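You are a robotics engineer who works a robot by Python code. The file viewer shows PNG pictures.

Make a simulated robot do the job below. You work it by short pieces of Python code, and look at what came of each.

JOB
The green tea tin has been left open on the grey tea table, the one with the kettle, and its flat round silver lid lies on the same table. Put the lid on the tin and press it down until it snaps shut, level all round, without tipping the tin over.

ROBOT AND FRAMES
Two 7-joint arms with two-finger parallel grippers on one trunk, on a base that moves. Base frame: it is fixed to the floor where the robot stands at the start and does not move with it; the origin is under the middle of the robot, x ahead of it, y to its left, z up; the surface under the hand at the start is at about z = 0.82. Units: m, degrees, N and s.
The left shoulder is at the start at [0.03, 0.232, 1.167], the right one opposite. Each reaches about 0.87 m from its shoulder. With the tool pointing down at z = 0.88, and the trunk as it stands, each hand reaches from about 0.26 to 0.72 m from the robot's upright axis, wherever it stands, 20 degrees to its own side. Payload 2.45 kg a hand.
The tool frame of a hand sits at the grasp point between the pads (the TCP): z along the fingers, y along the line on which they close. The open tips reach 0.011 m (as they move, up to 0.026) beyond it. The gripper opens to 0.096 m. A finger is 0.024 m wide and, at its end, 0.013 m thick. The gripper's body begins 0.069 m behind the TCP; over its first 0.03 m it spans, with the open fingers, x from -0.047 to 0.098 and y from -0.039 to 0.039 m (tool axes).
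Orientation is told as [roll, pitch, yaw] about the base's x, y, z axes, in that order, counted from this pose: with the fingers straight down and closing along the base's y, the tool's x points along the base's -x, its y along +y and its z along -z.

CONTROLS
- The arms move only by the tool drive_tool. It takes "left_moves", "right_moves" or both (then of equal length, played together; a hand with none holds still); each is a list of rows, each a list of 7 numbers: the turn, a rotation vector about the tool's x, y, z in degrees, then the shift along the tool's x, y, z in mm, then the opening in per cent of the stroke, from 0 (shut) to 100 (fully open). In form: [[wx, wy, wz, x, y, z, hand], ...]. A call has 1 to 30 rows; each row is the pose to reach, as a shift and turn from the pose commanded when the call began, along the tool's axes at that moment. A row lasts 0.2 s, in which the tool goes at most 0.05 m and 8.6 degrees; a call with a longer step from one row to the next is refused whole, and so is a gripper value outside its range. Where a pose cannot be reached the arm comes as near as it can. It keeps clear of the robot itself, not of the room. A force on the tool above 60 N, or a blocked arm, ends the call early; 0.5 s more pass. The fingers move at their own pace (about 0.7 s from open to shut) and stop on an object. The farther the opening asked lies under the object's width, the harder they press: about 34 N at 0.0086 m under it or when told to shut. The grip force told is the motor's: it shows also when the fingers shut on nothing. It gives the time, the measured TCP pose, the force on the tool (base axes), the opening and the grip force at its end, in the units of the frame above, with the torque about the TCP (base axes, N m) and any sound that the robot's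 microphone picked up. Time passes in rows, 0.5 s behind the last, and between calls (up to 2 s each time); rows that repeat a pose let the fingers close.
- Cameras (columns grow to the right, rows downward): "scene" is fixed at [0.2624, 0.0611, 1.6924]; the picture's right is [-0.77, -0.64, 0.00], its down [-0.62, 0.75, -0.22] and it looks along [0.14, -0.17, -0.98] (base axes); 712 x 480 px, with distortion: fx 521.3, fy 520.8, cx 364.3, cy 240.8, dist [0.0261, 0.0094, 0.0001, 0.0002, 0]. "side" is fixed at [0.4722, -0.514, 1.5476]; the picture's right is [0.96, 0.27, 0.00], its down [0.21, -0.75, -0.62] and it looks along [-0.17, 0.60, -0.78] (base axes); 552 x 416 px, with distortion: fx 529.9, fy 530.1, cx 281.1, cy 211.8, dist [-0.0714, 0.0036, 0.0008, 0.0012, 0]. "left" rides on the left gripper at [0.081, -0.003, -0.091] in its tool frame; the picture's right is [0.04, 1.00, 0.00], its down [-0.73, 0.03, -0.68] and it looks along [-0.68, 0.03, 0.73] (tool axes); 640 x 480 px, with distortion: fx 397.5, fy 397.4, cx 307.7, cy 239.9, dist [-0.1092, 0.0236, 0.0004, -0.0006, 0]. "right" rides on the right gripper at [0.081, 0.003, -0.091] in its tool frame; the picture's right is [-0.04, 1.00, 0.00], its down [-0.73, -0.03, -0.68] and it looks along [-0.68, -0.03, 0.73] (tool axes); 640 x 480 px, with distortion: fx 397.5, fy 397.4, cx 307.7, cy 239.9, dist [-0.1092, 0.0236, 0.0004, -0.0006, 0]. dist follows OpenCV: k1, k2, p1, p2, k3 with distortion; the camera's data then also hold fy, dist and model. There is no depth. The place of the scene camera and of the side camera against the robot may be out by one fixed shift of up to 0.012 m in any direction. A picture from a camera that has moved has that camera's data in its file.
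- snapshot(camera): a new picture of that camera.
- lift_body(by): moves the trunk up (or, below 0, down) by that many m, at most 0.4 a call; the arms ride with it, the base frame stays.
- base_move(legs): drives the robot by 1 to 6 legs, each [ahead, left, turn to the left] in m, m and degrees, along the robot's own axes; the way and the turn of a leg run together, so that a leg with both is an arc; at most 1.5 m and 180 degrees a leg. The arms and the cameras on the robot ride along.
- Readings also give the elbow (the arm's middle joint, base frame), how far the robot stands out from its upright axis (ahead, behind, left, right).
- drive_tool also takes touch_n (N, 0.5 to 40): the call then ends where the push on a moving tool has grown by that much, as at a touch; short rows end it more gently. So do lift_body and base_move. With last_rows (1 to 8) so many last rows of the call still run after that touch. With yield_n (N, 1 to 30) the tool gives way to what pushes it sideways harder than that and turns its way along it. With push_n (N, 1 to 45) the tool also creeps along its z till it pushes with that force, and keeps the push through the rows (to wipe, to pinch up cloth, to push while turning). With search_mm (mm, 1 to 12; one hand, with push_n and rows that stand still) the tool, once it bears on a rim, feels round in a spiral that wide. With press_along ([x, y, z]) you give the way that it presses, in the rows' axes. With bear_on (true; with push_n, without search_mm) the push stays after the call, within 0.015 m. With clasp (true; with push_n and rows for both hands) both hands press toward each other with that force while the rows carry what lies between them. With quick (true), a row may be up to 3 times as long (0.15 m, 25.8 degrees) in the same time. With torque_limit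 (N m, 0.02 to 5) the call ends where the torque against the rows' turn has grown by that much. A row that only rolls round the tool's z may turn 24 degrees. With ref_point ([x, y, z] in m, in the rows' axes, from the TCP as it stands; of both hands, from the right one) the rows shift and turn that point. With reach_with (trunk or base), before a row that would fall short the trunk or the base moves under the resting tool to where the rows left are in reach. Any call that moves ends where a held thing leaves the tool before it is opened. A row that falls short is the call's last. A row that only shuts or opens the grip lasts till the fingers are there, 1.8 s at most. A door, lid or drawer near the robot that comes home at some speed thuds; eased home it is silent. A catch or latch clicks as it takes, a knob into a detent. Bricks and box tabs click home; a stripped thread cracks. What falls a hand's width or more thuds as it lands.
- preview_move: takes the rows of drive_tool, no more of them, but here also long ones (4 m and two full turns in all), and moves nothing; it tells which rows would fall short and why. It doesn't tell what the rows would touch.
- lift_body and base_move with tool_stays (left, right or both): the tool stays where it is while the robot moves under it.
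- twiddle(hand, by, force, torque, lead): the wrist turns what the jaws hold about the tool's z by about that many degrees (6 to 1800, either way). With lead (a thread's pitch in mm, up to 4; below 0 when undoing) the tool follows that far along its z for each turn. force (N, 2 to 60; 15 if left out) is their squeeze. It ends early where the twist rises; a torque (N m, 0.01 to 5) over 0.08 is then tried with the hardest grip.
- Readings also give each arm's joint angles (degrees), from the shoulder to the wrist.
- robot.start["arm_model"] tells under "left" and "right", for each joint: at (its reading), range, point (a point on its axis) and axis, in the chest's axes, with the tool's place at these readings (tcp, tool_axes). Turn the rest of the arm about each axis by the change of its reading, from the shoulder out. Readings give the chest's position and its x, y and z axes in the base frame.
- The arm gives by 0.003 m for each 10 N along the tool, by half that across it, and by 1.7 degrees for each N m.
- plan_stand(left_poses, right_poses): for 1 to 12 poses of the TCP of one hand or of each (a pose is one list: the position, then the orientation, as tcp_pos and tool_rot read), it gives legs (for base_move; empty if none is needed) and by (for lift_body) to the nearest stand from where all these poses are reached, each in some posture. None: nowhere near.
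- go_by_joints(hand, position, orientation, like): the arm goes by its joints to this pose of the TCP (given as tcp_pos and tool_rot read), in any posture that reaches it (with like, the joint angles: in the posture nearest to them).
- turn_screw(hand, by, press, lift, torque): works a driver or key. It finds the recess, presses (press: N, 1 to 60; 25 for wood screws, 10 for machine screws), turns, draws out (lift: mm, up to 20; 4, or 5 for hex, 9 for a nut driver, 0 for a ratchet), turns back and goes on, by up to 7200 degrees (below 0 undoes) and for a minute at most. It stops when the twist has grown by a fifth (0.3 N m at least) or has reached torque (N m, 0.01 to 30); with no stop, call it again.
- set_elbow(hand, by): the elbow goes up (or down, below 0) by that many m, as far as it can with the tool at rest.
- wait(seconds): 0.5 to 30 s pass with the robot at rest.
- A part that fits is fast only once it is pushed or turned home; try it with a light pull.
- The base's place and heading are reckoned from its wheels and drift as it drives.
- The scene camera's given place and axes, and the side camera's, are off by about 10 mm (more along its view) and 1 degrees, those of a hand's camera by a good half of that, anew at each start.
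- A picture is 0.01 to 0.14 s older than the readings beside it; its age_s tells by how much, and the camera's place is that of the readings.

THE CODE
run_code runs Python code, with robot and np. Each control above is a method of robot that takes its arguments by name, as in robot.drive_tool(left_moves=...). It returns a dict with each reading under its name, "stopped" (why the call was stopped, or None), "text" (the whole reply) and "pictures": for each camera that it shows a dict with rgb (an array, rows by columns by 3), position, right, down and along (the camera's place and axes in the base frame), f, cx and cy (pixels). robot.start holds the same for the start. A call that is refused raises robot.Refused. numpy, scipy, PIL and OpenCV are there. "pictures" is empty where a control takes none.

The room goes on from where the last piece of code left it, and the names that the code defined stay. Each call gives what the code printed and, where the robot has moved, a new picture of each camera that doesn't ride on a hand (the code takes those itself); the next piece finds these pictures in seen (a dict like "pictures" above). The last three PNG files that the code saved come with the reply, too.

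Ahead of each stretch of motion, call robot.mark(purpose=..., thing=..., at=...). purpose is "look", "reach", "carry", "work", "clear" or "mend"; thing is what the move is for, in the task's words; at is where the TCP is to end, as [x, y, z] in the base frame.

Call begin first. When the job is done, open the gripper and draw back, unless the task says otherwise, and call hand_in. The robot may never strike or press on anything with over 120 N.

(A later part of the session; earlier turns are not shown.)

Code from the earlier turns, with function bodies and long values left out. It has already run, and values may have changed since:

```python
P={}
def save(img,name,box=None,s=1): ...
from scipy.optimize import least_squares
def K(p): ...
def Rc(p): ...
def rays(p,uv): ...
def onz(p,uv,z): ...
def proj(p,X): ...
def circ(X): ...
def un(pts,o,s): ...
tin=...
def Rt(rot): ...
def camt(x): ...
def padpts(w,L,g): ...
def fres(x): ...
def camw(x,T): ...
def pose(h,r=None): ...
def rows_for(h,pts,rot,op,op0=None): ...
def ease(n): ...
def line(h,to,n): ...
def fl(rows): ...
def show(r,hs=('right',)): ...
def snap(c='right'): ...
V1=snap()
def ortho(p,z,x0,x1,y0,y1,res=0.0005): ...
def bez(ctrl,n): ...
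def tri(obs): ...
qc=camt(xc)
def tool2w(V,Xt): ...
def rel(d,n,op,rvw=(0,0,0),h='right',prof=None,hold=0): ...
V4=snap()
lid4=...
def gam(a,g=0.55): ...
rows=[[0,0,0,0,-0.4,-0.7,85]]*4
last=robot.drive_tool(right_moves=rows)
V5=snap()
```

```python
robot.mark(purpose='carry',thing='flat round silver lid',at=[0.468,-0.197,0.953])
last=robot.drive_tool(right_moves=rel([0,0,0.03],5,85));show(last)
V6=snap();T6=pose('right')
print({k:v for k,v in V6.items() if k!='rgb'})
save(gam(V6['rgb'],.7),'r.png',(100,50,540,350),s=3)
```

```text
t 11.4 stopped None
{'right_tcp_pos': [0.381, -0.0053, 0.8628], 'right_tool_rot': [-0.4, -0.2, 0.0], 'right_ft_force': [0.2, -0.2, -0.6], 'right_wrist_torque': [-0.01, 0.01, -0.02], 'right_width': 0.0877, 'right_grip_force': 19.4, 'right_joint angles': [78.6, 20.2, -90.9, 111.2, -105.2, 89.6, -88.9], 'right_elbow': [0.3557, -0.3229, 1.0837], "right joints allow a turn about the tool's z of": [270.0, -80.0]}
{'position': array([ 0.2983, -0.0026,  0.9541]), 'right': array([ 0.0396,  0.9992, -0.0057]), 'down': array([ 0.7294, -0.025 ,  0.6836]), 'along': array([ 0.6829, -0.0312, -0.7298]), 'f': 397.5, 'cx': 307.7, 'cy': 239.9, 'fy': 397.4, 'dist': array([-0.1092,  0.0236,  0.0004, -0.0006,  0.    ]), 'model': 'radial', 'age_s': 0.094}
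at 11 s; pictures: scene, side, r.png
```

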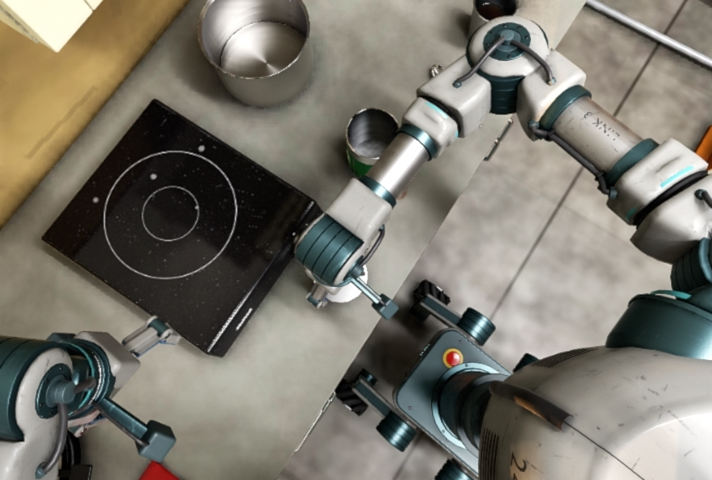

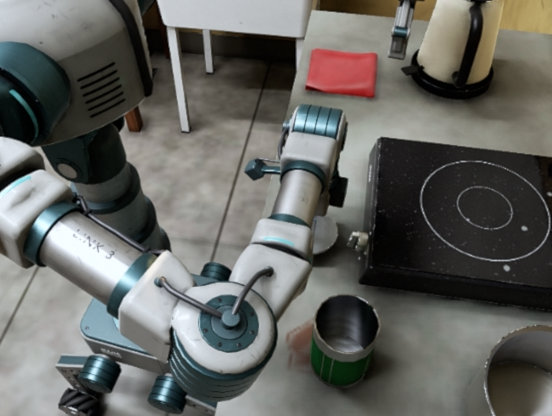

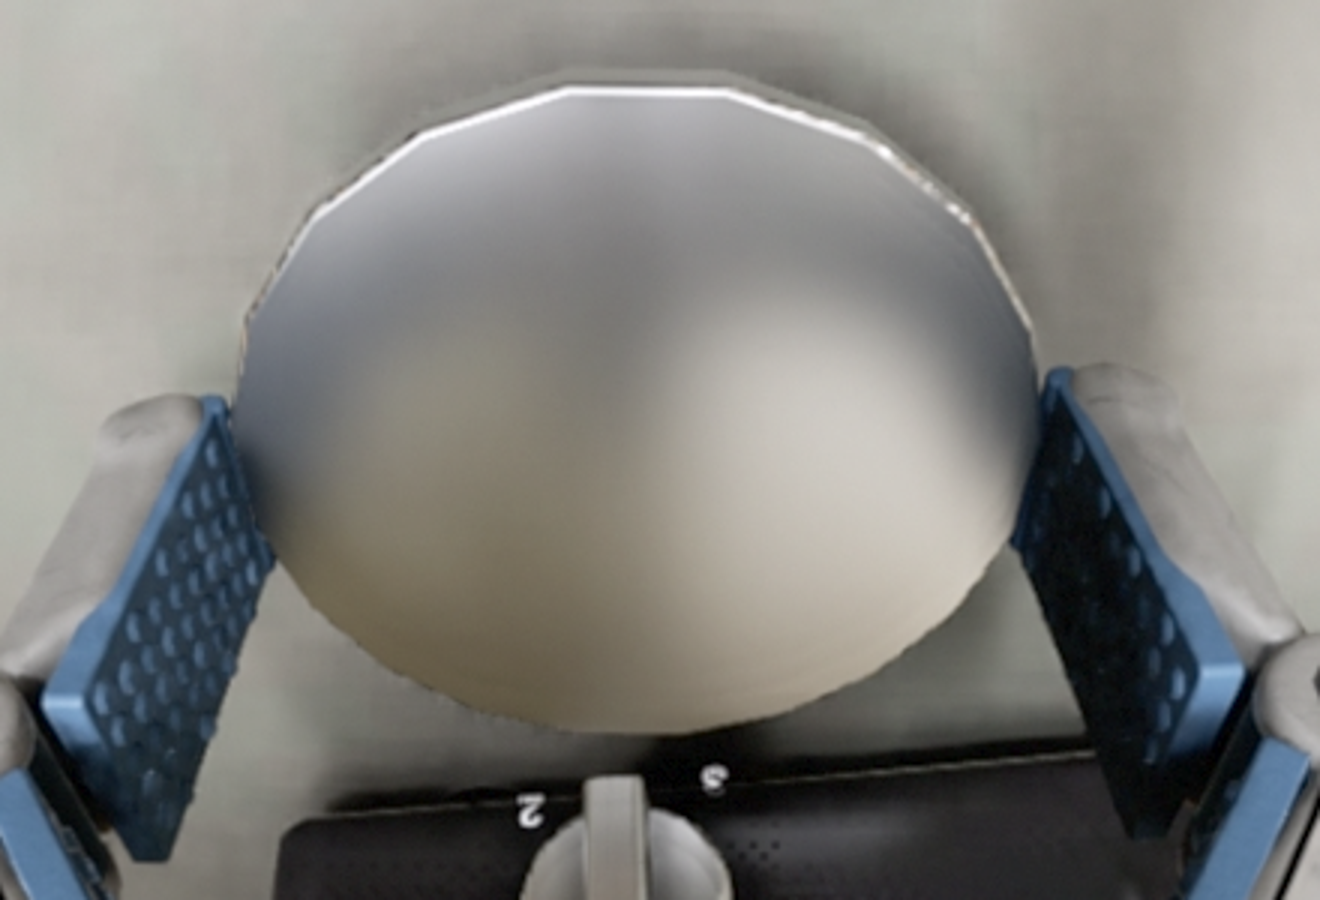

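```python
p0=np.array([0.380,-0.0053,0.863])
pts=bez([p0,[0.381,-0.01,1.0],[0.42,-0.10,1.015],[0.4685,-0.1975,0.979]],14)
for p in pts: print(p,round(np.hypot(p[0]-.468,p[1]+.197),3))
Ra=pose('right')[1]
rows=fl([[*(Ra.T@np.array([0.3,0.05,0])*s),*(Ra.T@(p-p0)*1000),85] for p,s in zip(pts,ease(14))])
assert all(p[2]>0.972 for p in pts if np.hypot(p[0]-.468,p[1]+.197)<0.125)
last=robot.drive_tool(right_moves=rows);show(last)
V7=snap();T7=pose('right')
print({k:v for k,v in V7.items() if k!='rgb'})
save(gam(V7['rgb'],.8),'r.png',(100,0,540,350),s=3)
```

```text
[ 0.38   -0.0054  0.8667] 0.211
[ 0.3803 -0.0062  0.8776] 0.21
[ 0.381  -0.0083  0.8951] 0.208
[ 0.3831 -0.0133  0.918 ] 0.202
[ 0.3874 -0.0235  0.9437] 0.191
[ 0.3951 -0.0412  0.9682] 0.172
[ 0.4064 -0.0665  0.9858] 0.144
[ 0.4196 -0.0954  0.9943] 0.113
[ 0.4328 -0.1237  0.9955] 0.081
[ 0.4448 -0.1489  0.9926] 0.053
[ 0.4548 -0.1696  0.9879] 0.03
[ 0.4623 -0.1849  0.9834] 0.013
[ 0.4669 -0.1943  0.9802] 0.003
[ 0.4685 -0.1975  0.979 ] 0.001
t 14.9 stopped None
{'right_tcp_pos': [0.469, -0.2002, 0.9767], 'right_tool_rot': [0.0, -0.1, 0.1], 'right_ft_force': [-0.7, 0.4, -0.6], 'right_wrist_torque': [-0.01, -0.01, 0.03], 'right_width': 0.0877, 'right_grip_force': 19.8, 'right_joint angles': [86.9, 46.9, -78.8, 108.8, -91.9, 97.6, -118.7], 'right_elbow': [0.2868, -0.4632, 1.1458], "right joints allow a turn about the tool's z of": [290.0, -50.0]}
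{'position': array([ 0.3862, -0.1985,  1.0681]), 'right': array([ 0.0384,  0.9993, -0.0009]), 'down': array([ 0.7317, -0.0274,  0.6812]), 'along': array([ 0.6806, -0.0268, -0.7321]), 'f': 397.5, 'cx': 307.7, 'cy': 239.9, 'fy': 397.4, 'dist': array([-0.1092,  0.0236,  0.0004, -0.0006,  0.    ]), 'model': 'radial', 'age_s': 0.086}
at 15 s; pictures: scene, side, r.png
```

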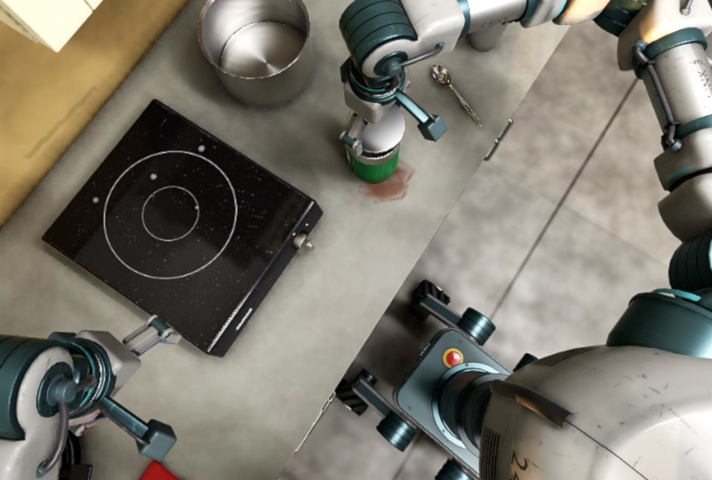

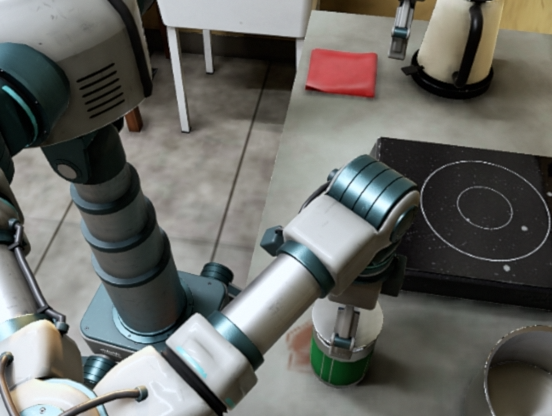

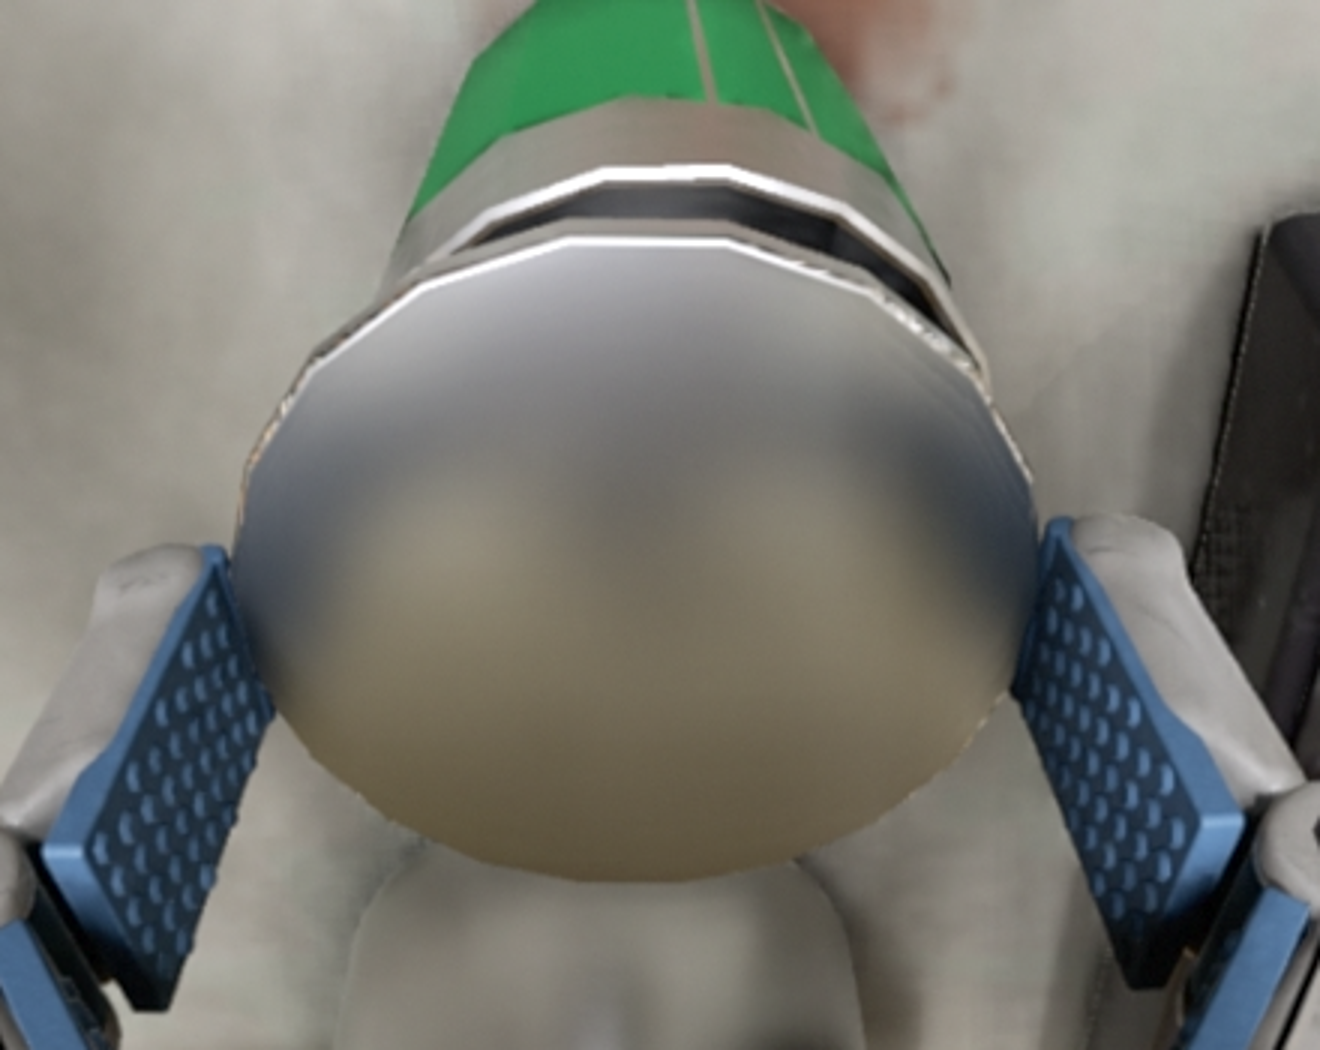

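```python
save(V7['rgb'],'a.png',(190,25,320,145),8)
save(V7['rgb'],'b.png',(320,25,450,145),8)
save(seen['side']['rgb'],'c.png',(295,280,400,395),8)
```

```text
at 15 s; pictures: a.png, b.png, c.png
```

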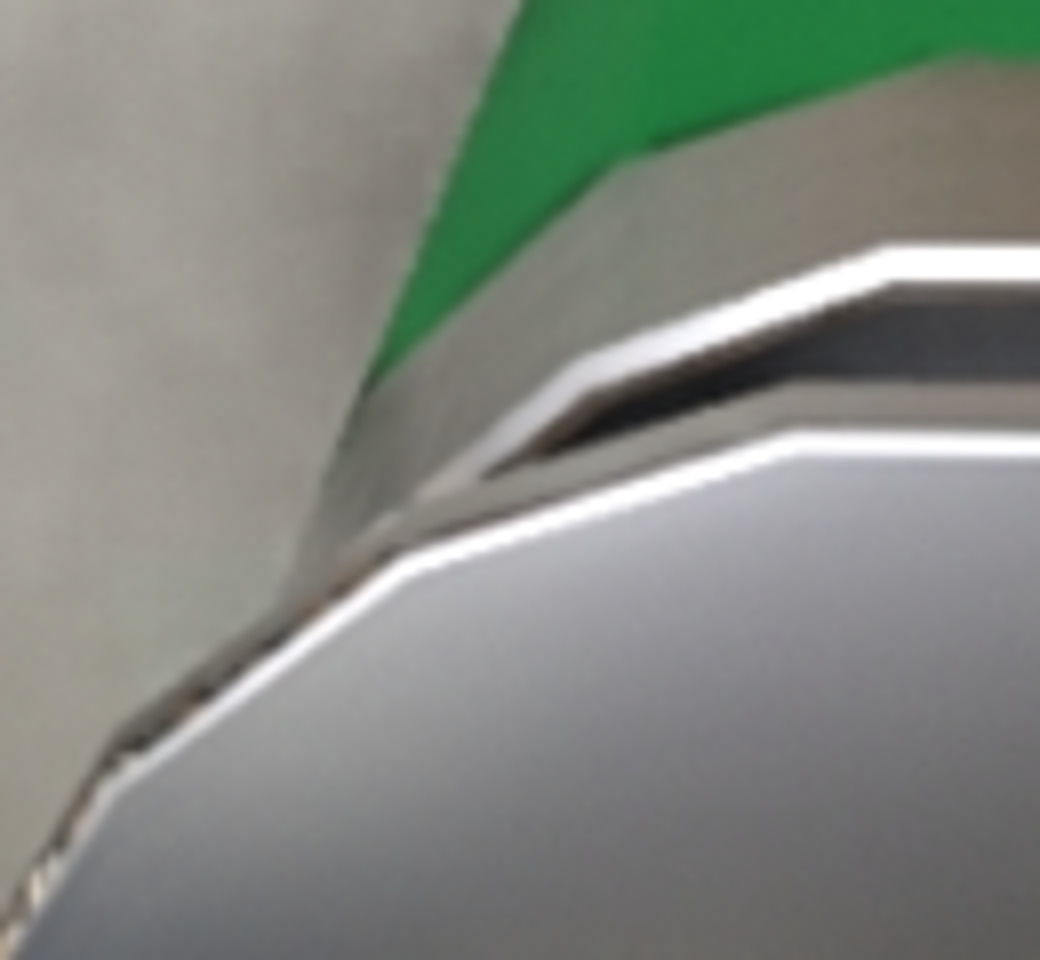

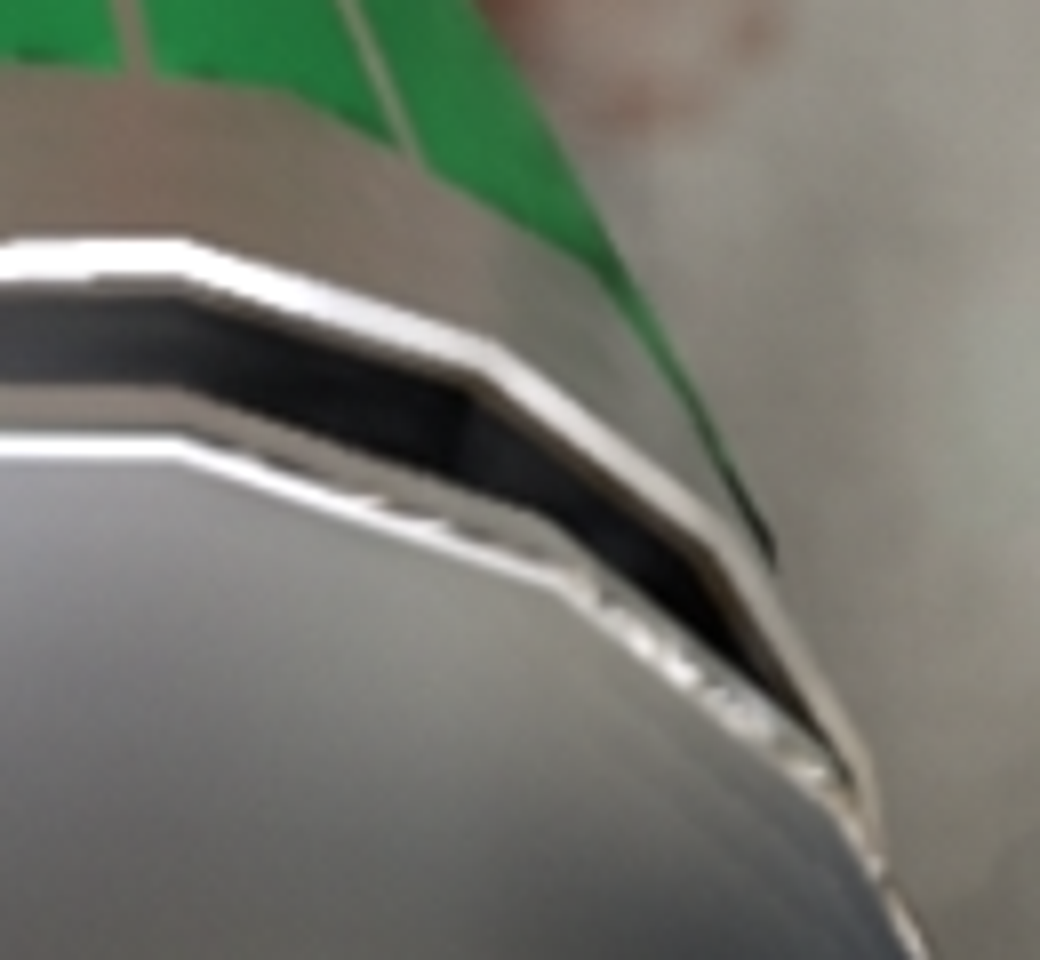

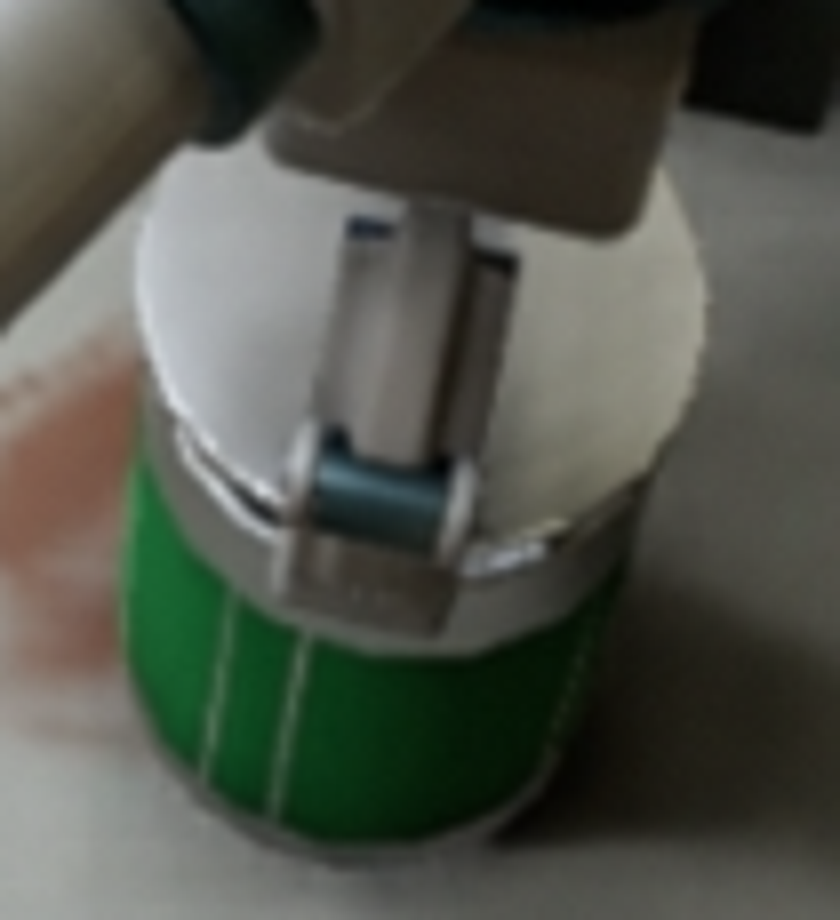

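```python
# vertex index k: angle from -x toward +y = (k+0.5)*22.5
tv7=np.r_[un([(572,362),(885,243)],(190,25),8),un([(188,240),(495,345),(735,530),(872,775)],(320,25),8)];tk7=[-2,-1,0,1,2,3]
tv1=un([(76,770),(124,680),(222,612),(338,575),(485,573),(610,604),(708,667),(781,743),(816,830),(813,910),(781,990),(712,1052),(632,1098),(528,1128),(415,1129),(315,1108),(215,1066),(138,1010),(82,940),(60,855)],(200,100),6)
X=onz(V1,tv1,0.94);c=circ(X);print(c,np.degrees(np.arctan2(X[:,1]-c[1],-(X[:,0]-c[0]))))
for z in [.936,.938,.94,.942]:
    X=onz(V7,tv7,z);c=circ(X);print(z,np.array(c),np.degrees(np.arctan2(X[:,1]-c[1],-(X[:,0]-c[0]))))
lv7=np.r_[un([(112,775),(400,552),(790,428)],(190,25),8),un([(182,434),(565,570),(845,800)],(320,25),8),
 un([(243,480),(233,575),(262,690),(310,758),(388,822),(475,861),(575,881),(690,882),(785,865),(868,828),(945,768),(1003,700),(1036,590),(1033,485)],(100,0),3)]
for z in [.962,.964,.966,.968]:
    X=onz(V7,lv7,z);c=circ(X);print(z,np.array(c))
print(np.degrees(np.arctan2(X[:,1]-c[1],-(X[:,0]-c[0]))))
```

```text
(np.float64(0.46898995157342105), np.float64(-0.19666701072689247), np.float64(0.04225931532534983), np.float64(0.00037704123932827215)) [ -64.5818  -45.0896  -25.6726   -8.1315   11.6006   28.9755   46.2605   63.8359   81.7539   98.4198  116.6355  134.7082  152.0469  170.9567
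 -170.2984 -153.2508 -134.6592 -117.5925 -100.5893  -82.5194]
0.936 [ 0.4701 -0.1965  0.0429  0.0001] [-26.744   -8.2236  10.2858  28.4451  46.7376  65.378 ]
0.938 [ 0.4688 -0.1965  0.0423  0.0001] [-26.744   -8.2236  10.2858  28.4451  46.7376  65.378 ]
0.94 [ 0.4676 -0.1965  0.0416  0.0001] [-26.744   -8.2236  10.2858  28.4451  46.7376  65.378 ]
0.942 [ 0.4663 -0.1966  0.041   0.0001] [-26.744   -8.2236  10.2858  28.4451  46.7376  65.378 ]
0.962 [ 0.4709 -0.2005  0.0456  0.0003]
0.964 [ 0.4693 -0.2005  0.0448  0.0003]
0.966 [ 0.4677 -0.2004  0.0439  0.0002]
0.968 [ 0.4661 -0.2004  0.043   0.0002]
[ -41.6163  -23.9009   -6.0142   12.2094   30.1635   48.0489  -61.6545  -77.6929  -99.2005 -114.3581 -132.5702 -149.4233 -167.3897  172.2527
  155.3778  139.2716  121.5379  105.5437   84.572    66.8207]
at 15 s; pictures: none, as the robot has not moved
```

```python
ls=un([(137,265),(150,365),(205,455),(165,160),(707,300),(690,400),(640,480),(560,530),(690,215)],(295,280),8)
print(np.array(circ(onz(P['side'],ls,0.968))),np.array(circ(onz(P['side'],tin['side'],0.94))))
last=robot.drive_tool(right_moves=rel([0.0008,0.0038,-0.014],4,85));show(last)
V8=snap();T8=pose('right')
print({k:v for k,v in V8.items() if k!='rgb'})
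save(V8['rgb'],'a.png',(190,25,320,145),8)
save(V8['rgb'],'b.png',(320,25,450,145),8)
save(snap('side')['rgb'],'c.png',(295,280,400,395),8)
```

```text
[ 0.4676 -0.2006  0.0436  0.0003] [ 0.4685 -0.1959  0.0416  0.0005]
t 16.0 stopped None
{'right_tcp_pos': [0.4687, -0.1943, 0.9636], 'right_tool_rot': [0.0, 0.0, 0.1], 'right_ft_force': [0.4, -0.3, 0.2], 'right_wrist_torque': [0.03, -0.03, 0.0], 'right_width': 0.0877, 'right_grip_force': 19.1, 'right_joint angles': [85.7, 46.1, -79.5, 108.6, -93.3, 96.4, -118.2], 'right_elbow': [0.2876, -0.4564, 1.1393], "right joints allow a turn about the tool's z of": [290.0, -50.0]}
{'position': array([ 0.3872, -0.1927,  1.0543]), 'right': array([0.0379, 0.9993, 0.0003]), 'down': array([ 0.7336, -0.028 ,  0.679 ]), 'along': array([ 0.6785, -0.0255, -0.7342]), 'f': 397.5, 'cx': 307.7, 'cy': 239.9, 'fy': 397.4, 'dist': array([-0.1092,  0.0236,  0.0004, -0.0006,  0.    ]), 'model': 'radial', 'age_s': 0.084}
at 16 s; pictures: scene, side, a.png, b.png, c.png
```

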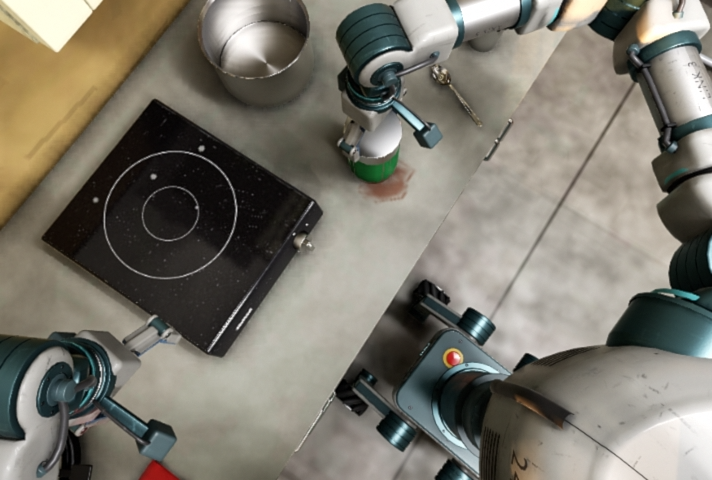

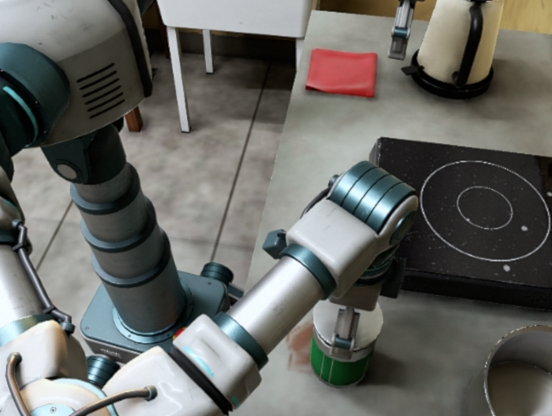

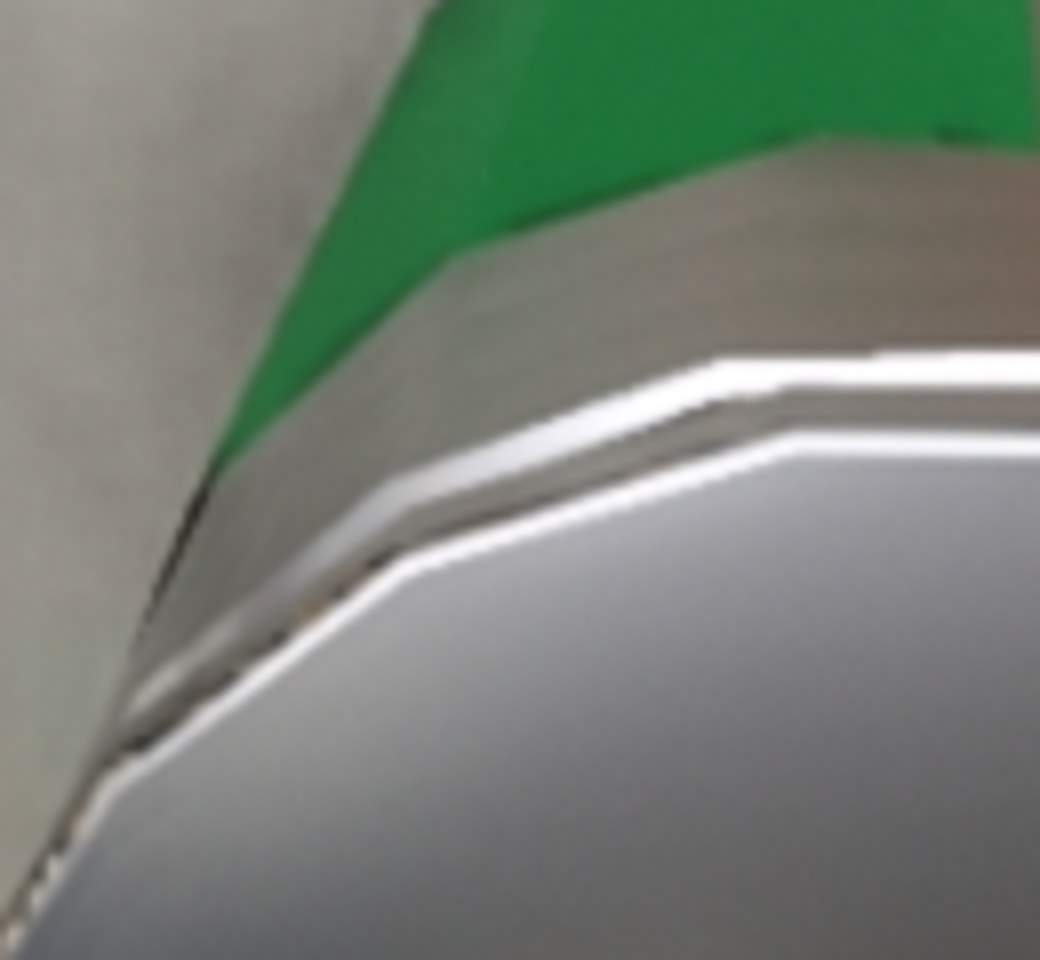

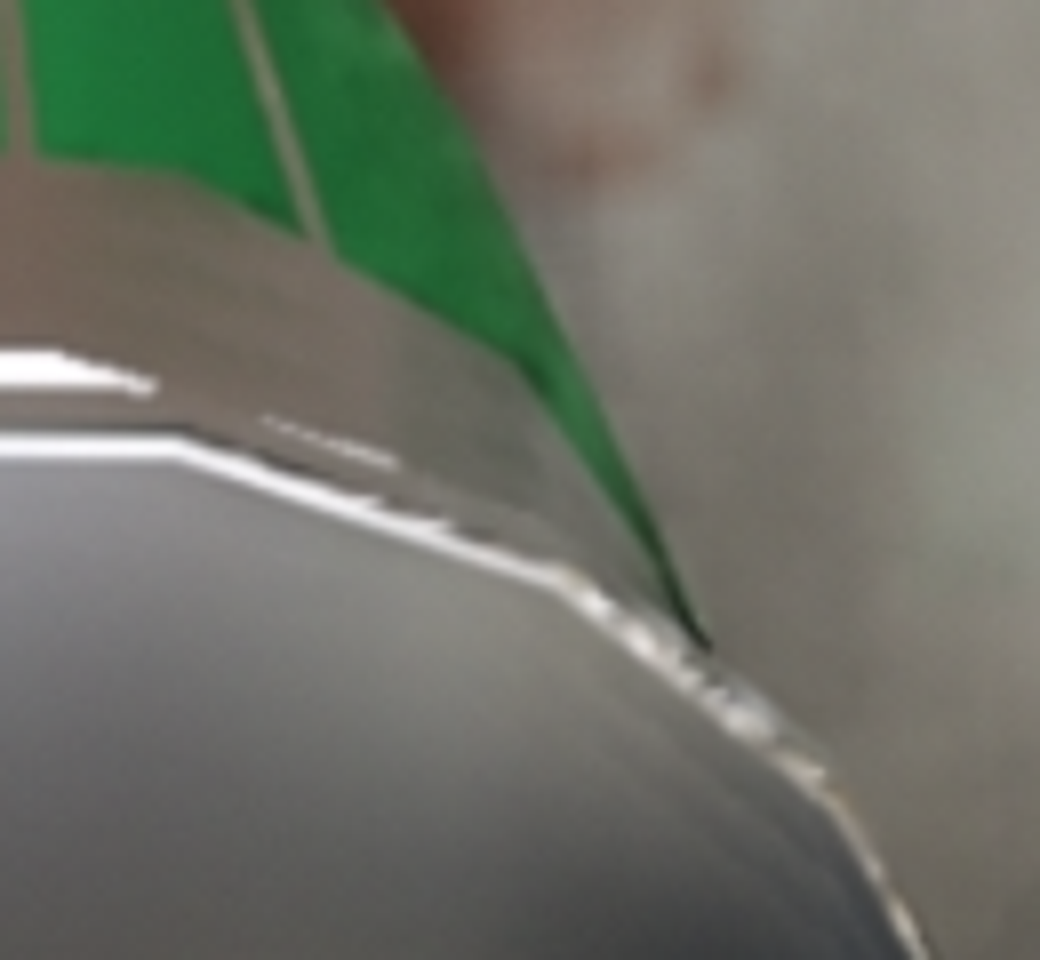

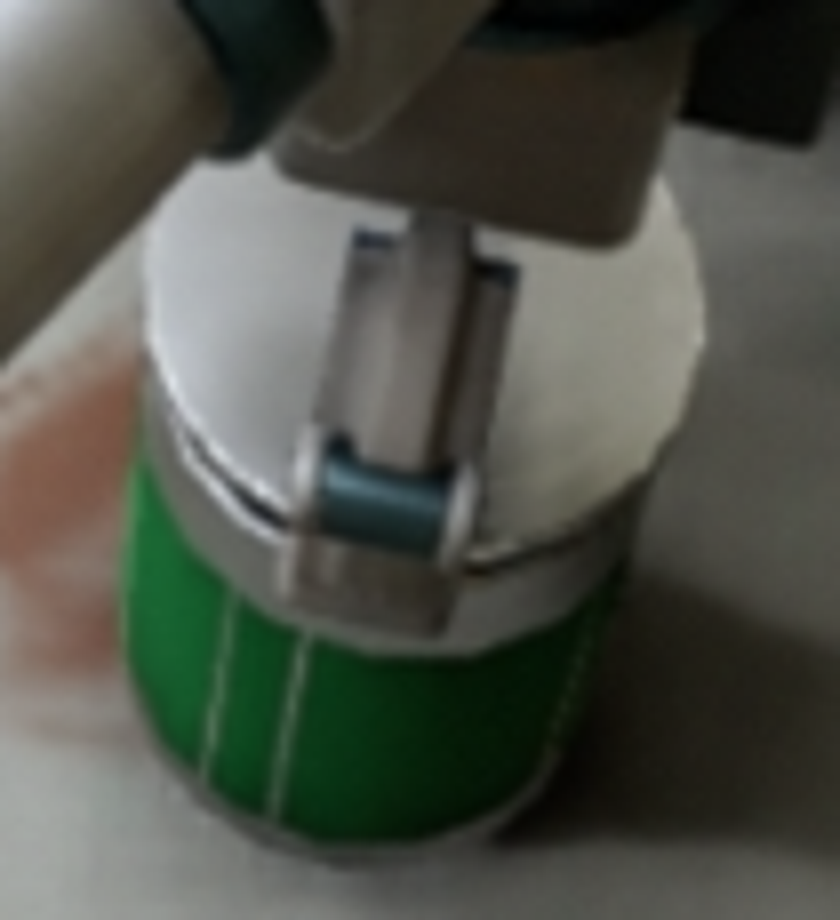

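```python
tv8=np.r_[un([(388,482),(720,357)],(190,25),8),un([(55,350)],(320,25),8)]
def fit_tin(V,uv,ks,r=0.0423,a0=10.2):
    a=np.radians(a0+18*np.array(ks))
    f=lambda x:(proj(V,np.c_[x[0]-r*np.cos(a),x[1]+r*np.sin(a),np.full(len(a),x[2])])-uv).ravel()
    s=least_squares(f,[.469,-.196,.938],x_scale=.001);return s.x,np.abs(s.fun).max()
print(fit_tin(V7,tv7,tk7),fit_tin(V8,tv8,[-2,-1,0]))
for z in [.937,.938,.939]: print(onz(V8,tv8,z)-onz(V7,tv7[:3],.938))
for z in [.951,.952,.953]: print(z,np.array(circ(onz(V8,lv7,z))))
```

```text
(array([ 0.4683, -0.1968,  0.9402]), np.float64(0.648422420093766)) (array([ 0.4684, -0.1963,  0.9398]), np.float64(0.40466370077709257))
[[ 0.0004  0.0003 -0.001 ]
 [ 0.0005  0.0002 -0.001 ]
 [ 0.0004  0.0002 -0.001 ]]
[[-0.      0.0005  0.    ]
 [ 0.0001  0.0002  0.    ]
 [ 0.0001  0.0002  0.    ]]
[[-0.0004  0.0007  0.001 ]
 [-0.0002  0.0003  0.001 ]
 [-0.0003  0.0002  0.001 ]]
0.951 [ 0.4691 -0.1944  0.0443  0.0002]
0.952 [ 0.4683 -0.1944  0.0438  0.0002]
0.953 [ 0.4675 -0.1944  0.0434  0.0002]
at 16 s; pictures: none, as the robot has not moved
```

```python
rows=[[0,0,0,-0.1,-1.0,1.5,85],[0,0,0,-0.1,-1.7,3.5,85]]+[[0,0,0,-0.1,-1.7,float(z),85] for z in [5.3,6.6,7.6]+list(np.arange(8.3,18,0.7))]
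last=robot.drive_tool(right_moves=rows,touch_n=3);print(last['text'])
V9=snap();T9=pose('right')
print({k:v for k,v in V9.items() if k!='rgb'})
save(V9['rgb'],'a.png',(190,25,320,145),8)
save(V9['rgb'],'b.png',(320,25,450,145),8)
save(V9['rgb'],'r.png',(100,0,540,350),s=3)
```

```text
t: 18.5
left_tcp_pos: [0.4582, 0.2398, 1.079]
left_tool_rot: [0.0, 0.1, 0.0]
left_ft_force: [0.2, 0.3, 0.0]
left_wrist_torque: [0.02, 0.0, -0.04]
left_width: 0.0962
left_grip_force: 0.1
left_joint angles: [101.3, 51.5, -79.9, 107.2, -79.9, 104.3, -122.5]
left_elbow: [0.2637, 0.4818, 1.2055]
right_tcp_pos: [0.4686, -0.1969, 0.9571]
right_tool_rot: [0.1, -0.1, 0.1]
right_ft_force: [0.3, -0.2, 1.3]
right_wrist_torque: [0.03, 0.01, 0.03]
right_width: 0.0877
right_grip_force: 20.1
right_joint angles: [84.9, 46.5, -79.8, 108.7, -94.1, 95.6, -118.6]
right_elbow: [0.287, -0.4599, 1.1335]
right joints allow a turn about the tool's z of: [290.0, -50.0]
trunk travel left (down, up): [-0.334, 0.233]
robot x, y, heading: [0.0007, 0.0025, -0.2]
stands out: [0.519, 0.276, 0.555, 0.531]
chest position: [0.0153, 0.0009, 1.1658]
chest axes: [[0.9985, 0.0, -0.0544], [0.0, 1.0, -0.0003], [0.0544, 0.0003, 0.9985]]
stopped in row 10 (right hand): the force on the tool changed by as much as was asked; the commanded pose now lies on the row's line, as far along as the tool got
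{'position': array([ 0.3869, -0.1966,  1.0466]), 'right': array([0.0376, 0.9993, 0.0019]), 'down': array([ 0.7317, -0.0288,  0.6811]), 'along': array([ 0.6806, -0.0241, -0.7322]), 'f': 397.5, 'cx': 307.7, 'cy': 239.9, 'fy': 397.4, 'dist': array([-0.1092,  0.0236,  0.0004, -0.0006,  0.    ]), 'model': 'radial', 'age_s': 0.105}
at 18 s; pictures: scene, side, a.png, b.png, r.png
```

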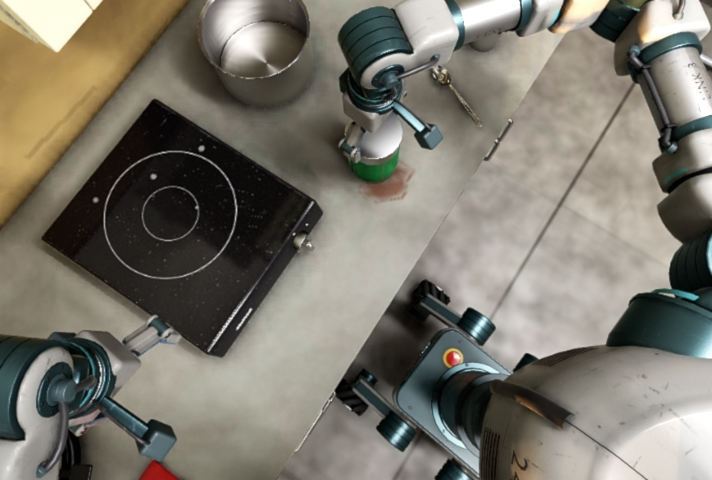

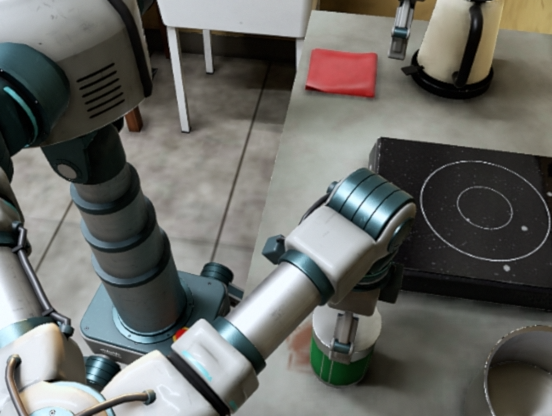

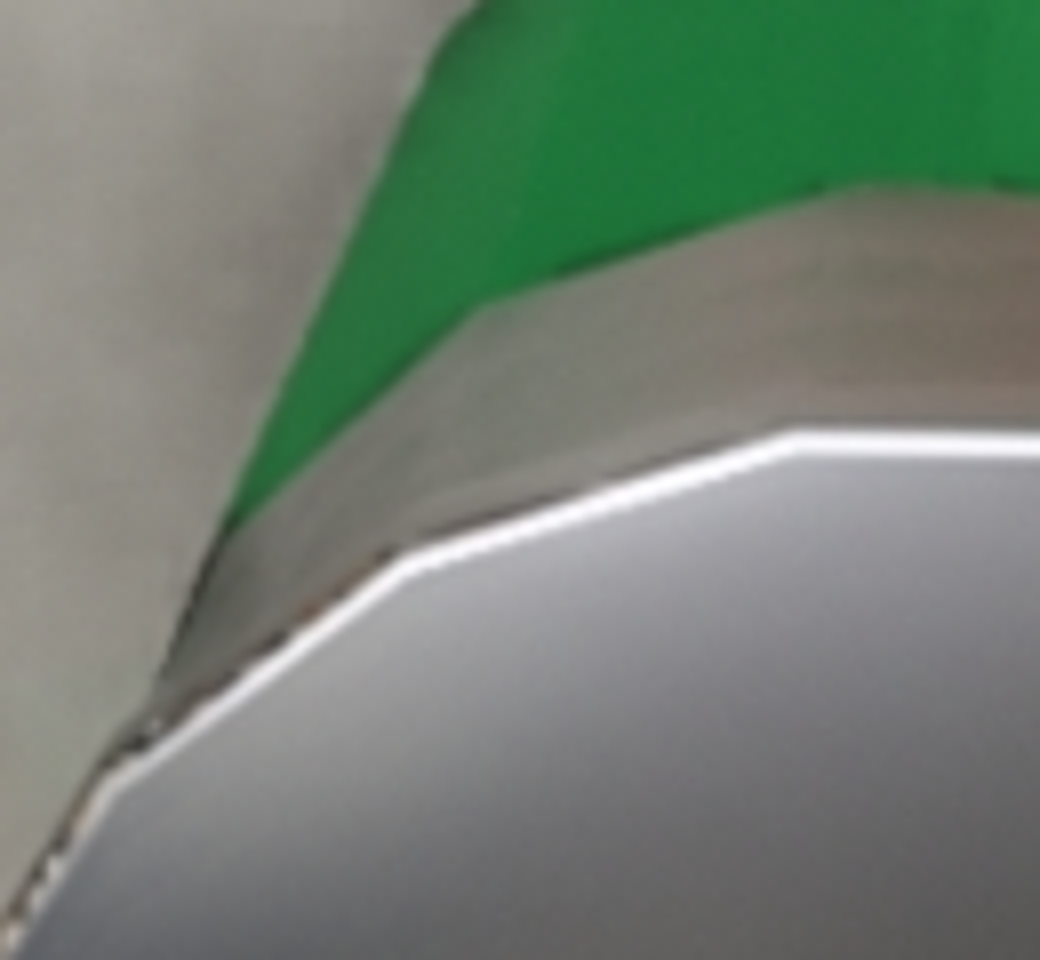

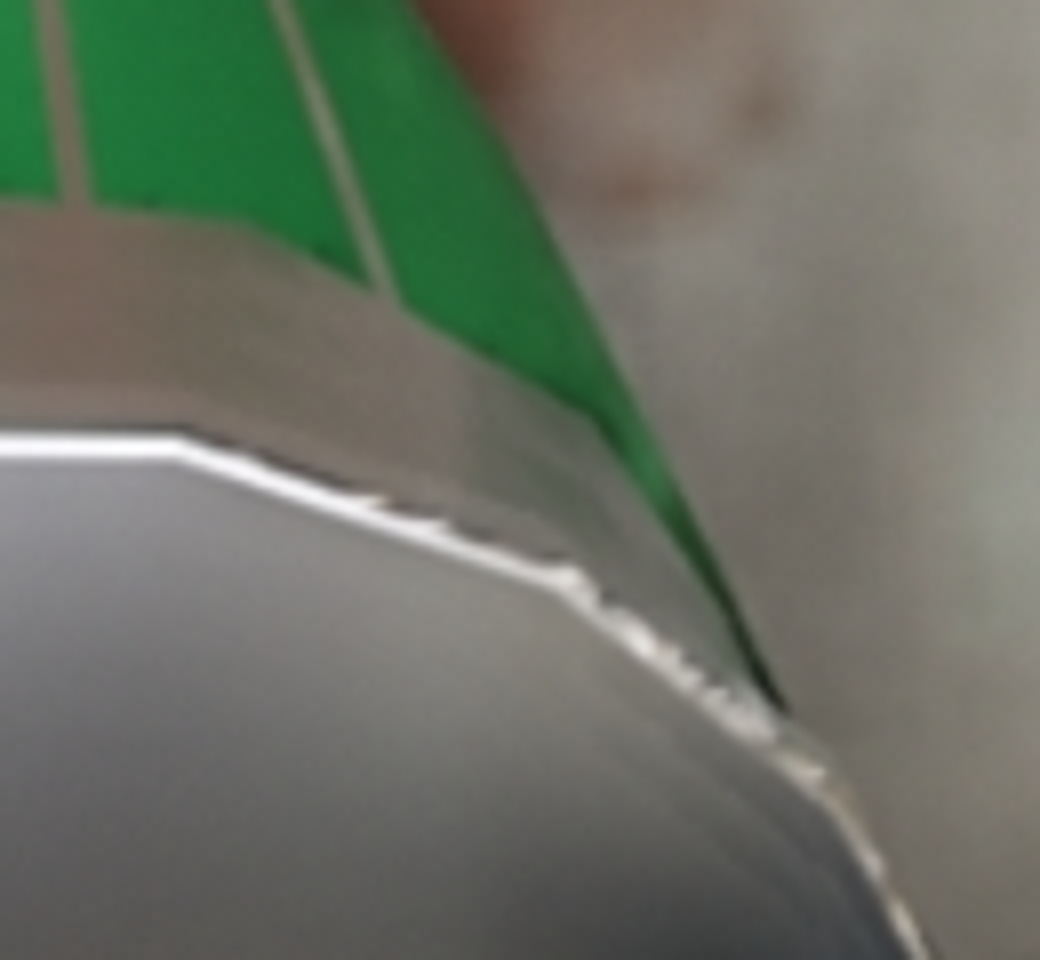

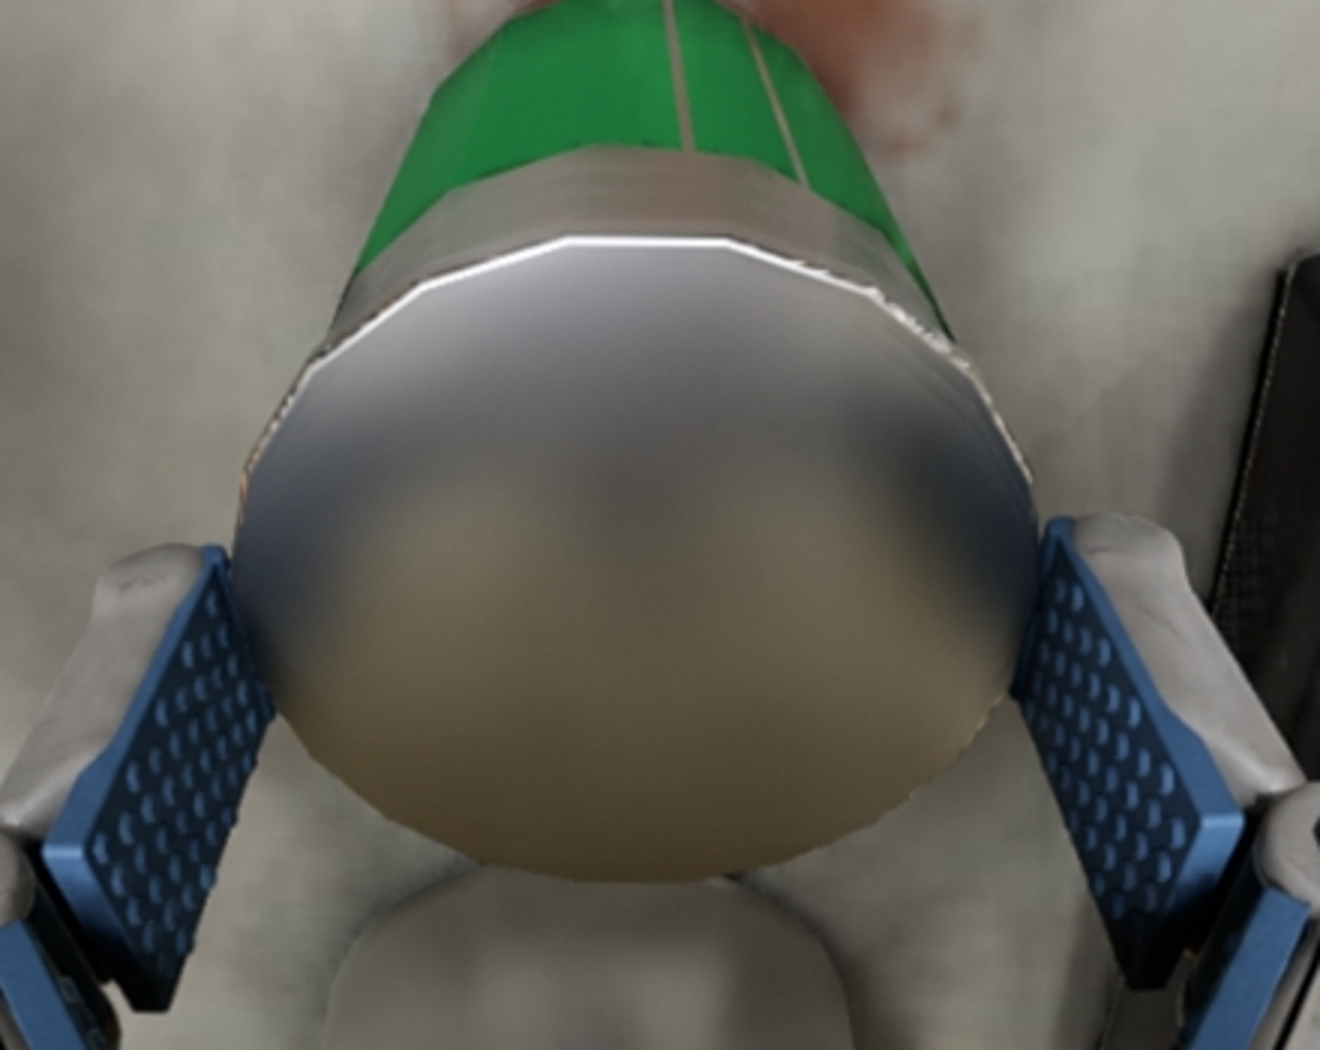

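```python
lab7=np.r_[un([(618,165),(950,52)],(190,25),8),un([(136,72),(285,92),(410,158),(592,268)],(320,25),8)]
lab8=np.r_[un([(455,260),(820,135)],(190,25),8),un([(20,155),(182,178),(320,248),(515,365)],(320,25),8)]
lab9=np.r_[un([(478,312),(865,180)],(190,25),8),un([(78,203),(247,224),(388,296),(594,418)],(320,25),8)]
for z in [.914,.917,.92]:
    A=onz(V7,lab7,z);print(z,np.array(circ(A)),(onz(V8,lab8,z)-A).mean(0),(onz(V9,lab9,z)-A).mean(0))
print(np.array(circ(onz(V9,lv7,V9['position'][2]-0.1022))))
```

```text
0.914 [ 0.4708 -0.1969  0.0446  0.0003] [0.0002 0.0003 0.    ] [-0.     -0.0013  0.    ]
0.917 [ 0.4692 -0.197   0.0437  0.0003] [0.0001 0.0004 0.    ] [-0.0001 -0.0012  0.    ]
0.92 [ 0.4675 -0.197   0.0429  0.0003] [0.0001 0.0005 0.    ] [-0.0003 -0.0012  0.    ]
[ 0.4685 -0.1981  0.0439  0.0002]
at 18 s; pictures: none, as the robot has not moved
```

```python
robot.mark(purpose='work',thing='lid on the green tea tin',at=[0.4686,-0.197,0.953])
rows=[[0,0,0,0,0,float(z),79] for z in np.linspace(0.5,10,10)]
last=robot.drive_tool(right_moves=rows+[rows[-1]]*2,touch_n=36);print(last['text'])
V10=snap();T10=pose('right')
print({k:v for k,v in V10.items() if k!='rgb'})
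save(V10['rgb'],'a.png',(190,25,320,145),8)
save(V10['rgb'],'b.png',(320,25,450,145),8)
save(V10['rgb'],'r.png',(100,0,540,350),s=3)
```

```text
t: 21.0
left_tcp_pos: [0.4569, 0.242, 1.0815]
left_tool_rot: [0.0, 0.0, 0.0]
left_ft_force: [0.2, -0.2, -0.3]
left_mean force: [0.18, 0.13, 0.21]
left_wrist_torque: [-0.01, 0.01, 0.0]
left_width: 0.0962
left_grip_force: 0.2
left_joint angles: [101.2, 51.4, -79.9, 107.0, -80.0, 104.2, -122.7]
left_elbow: [0.2653, 0.4804, 1.2056]
right_tcp_pos: [0.4693, -0.1964, 0.9557]
right_tool_rot: [0.0, -0.4, 0.2]
right_ft_force: [-1.8, -1.3, 23.4]
right_mean force: [-2.01, -1.86, 22.74]
right_wrist_torque: [-0.09, 0.07, 0.0]
right_width: 0.0877
right_grip_force: 33.6
right_joint angles: [84.6, 46.3, -79.9, 108.2, -94.5, 95.3, -118.9]
right_elbow: [0.2845, -0.4579, 1.1339]
right joints allow a turn about the tool's z of: [290.0, -50.0]
trunk travel left (down, up): [-0.334, 0.233]
robot x, y, heading: [0.0007, 0.0025, -0.2]
stands out: [0.519, 0.276, 0.555, 0.53]
chest position: [0.0128, 0.0018, 1.1657]
chest axes: [[0.9987, -0.0001, -0.0519], [0.0, 1.0, -0.0008], [0.0519, 0.0008, 0.9987]]
heard: snap
{'position': array([ 0.3865, -0.194 ,  1.0454]), 'right': array([0.0387, 0.9993, 0.0013]), 'down': array([ 0.7279, -0.0291,  0.6851]), 'along': array([ 0.6847, -0.0255, -0.7285]), 'f': 397.5, 'cx': 307.7, 'cy': 239.9, 'fy': 397.4, 'dist': array([-0.1092,  0.0236,  0.0004, -0.0006,  0.    ]), 'model': 'radial', 'age_s': 0.083}
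at 21 s; pictures: scene, side, a.png, b.png, r.png
```

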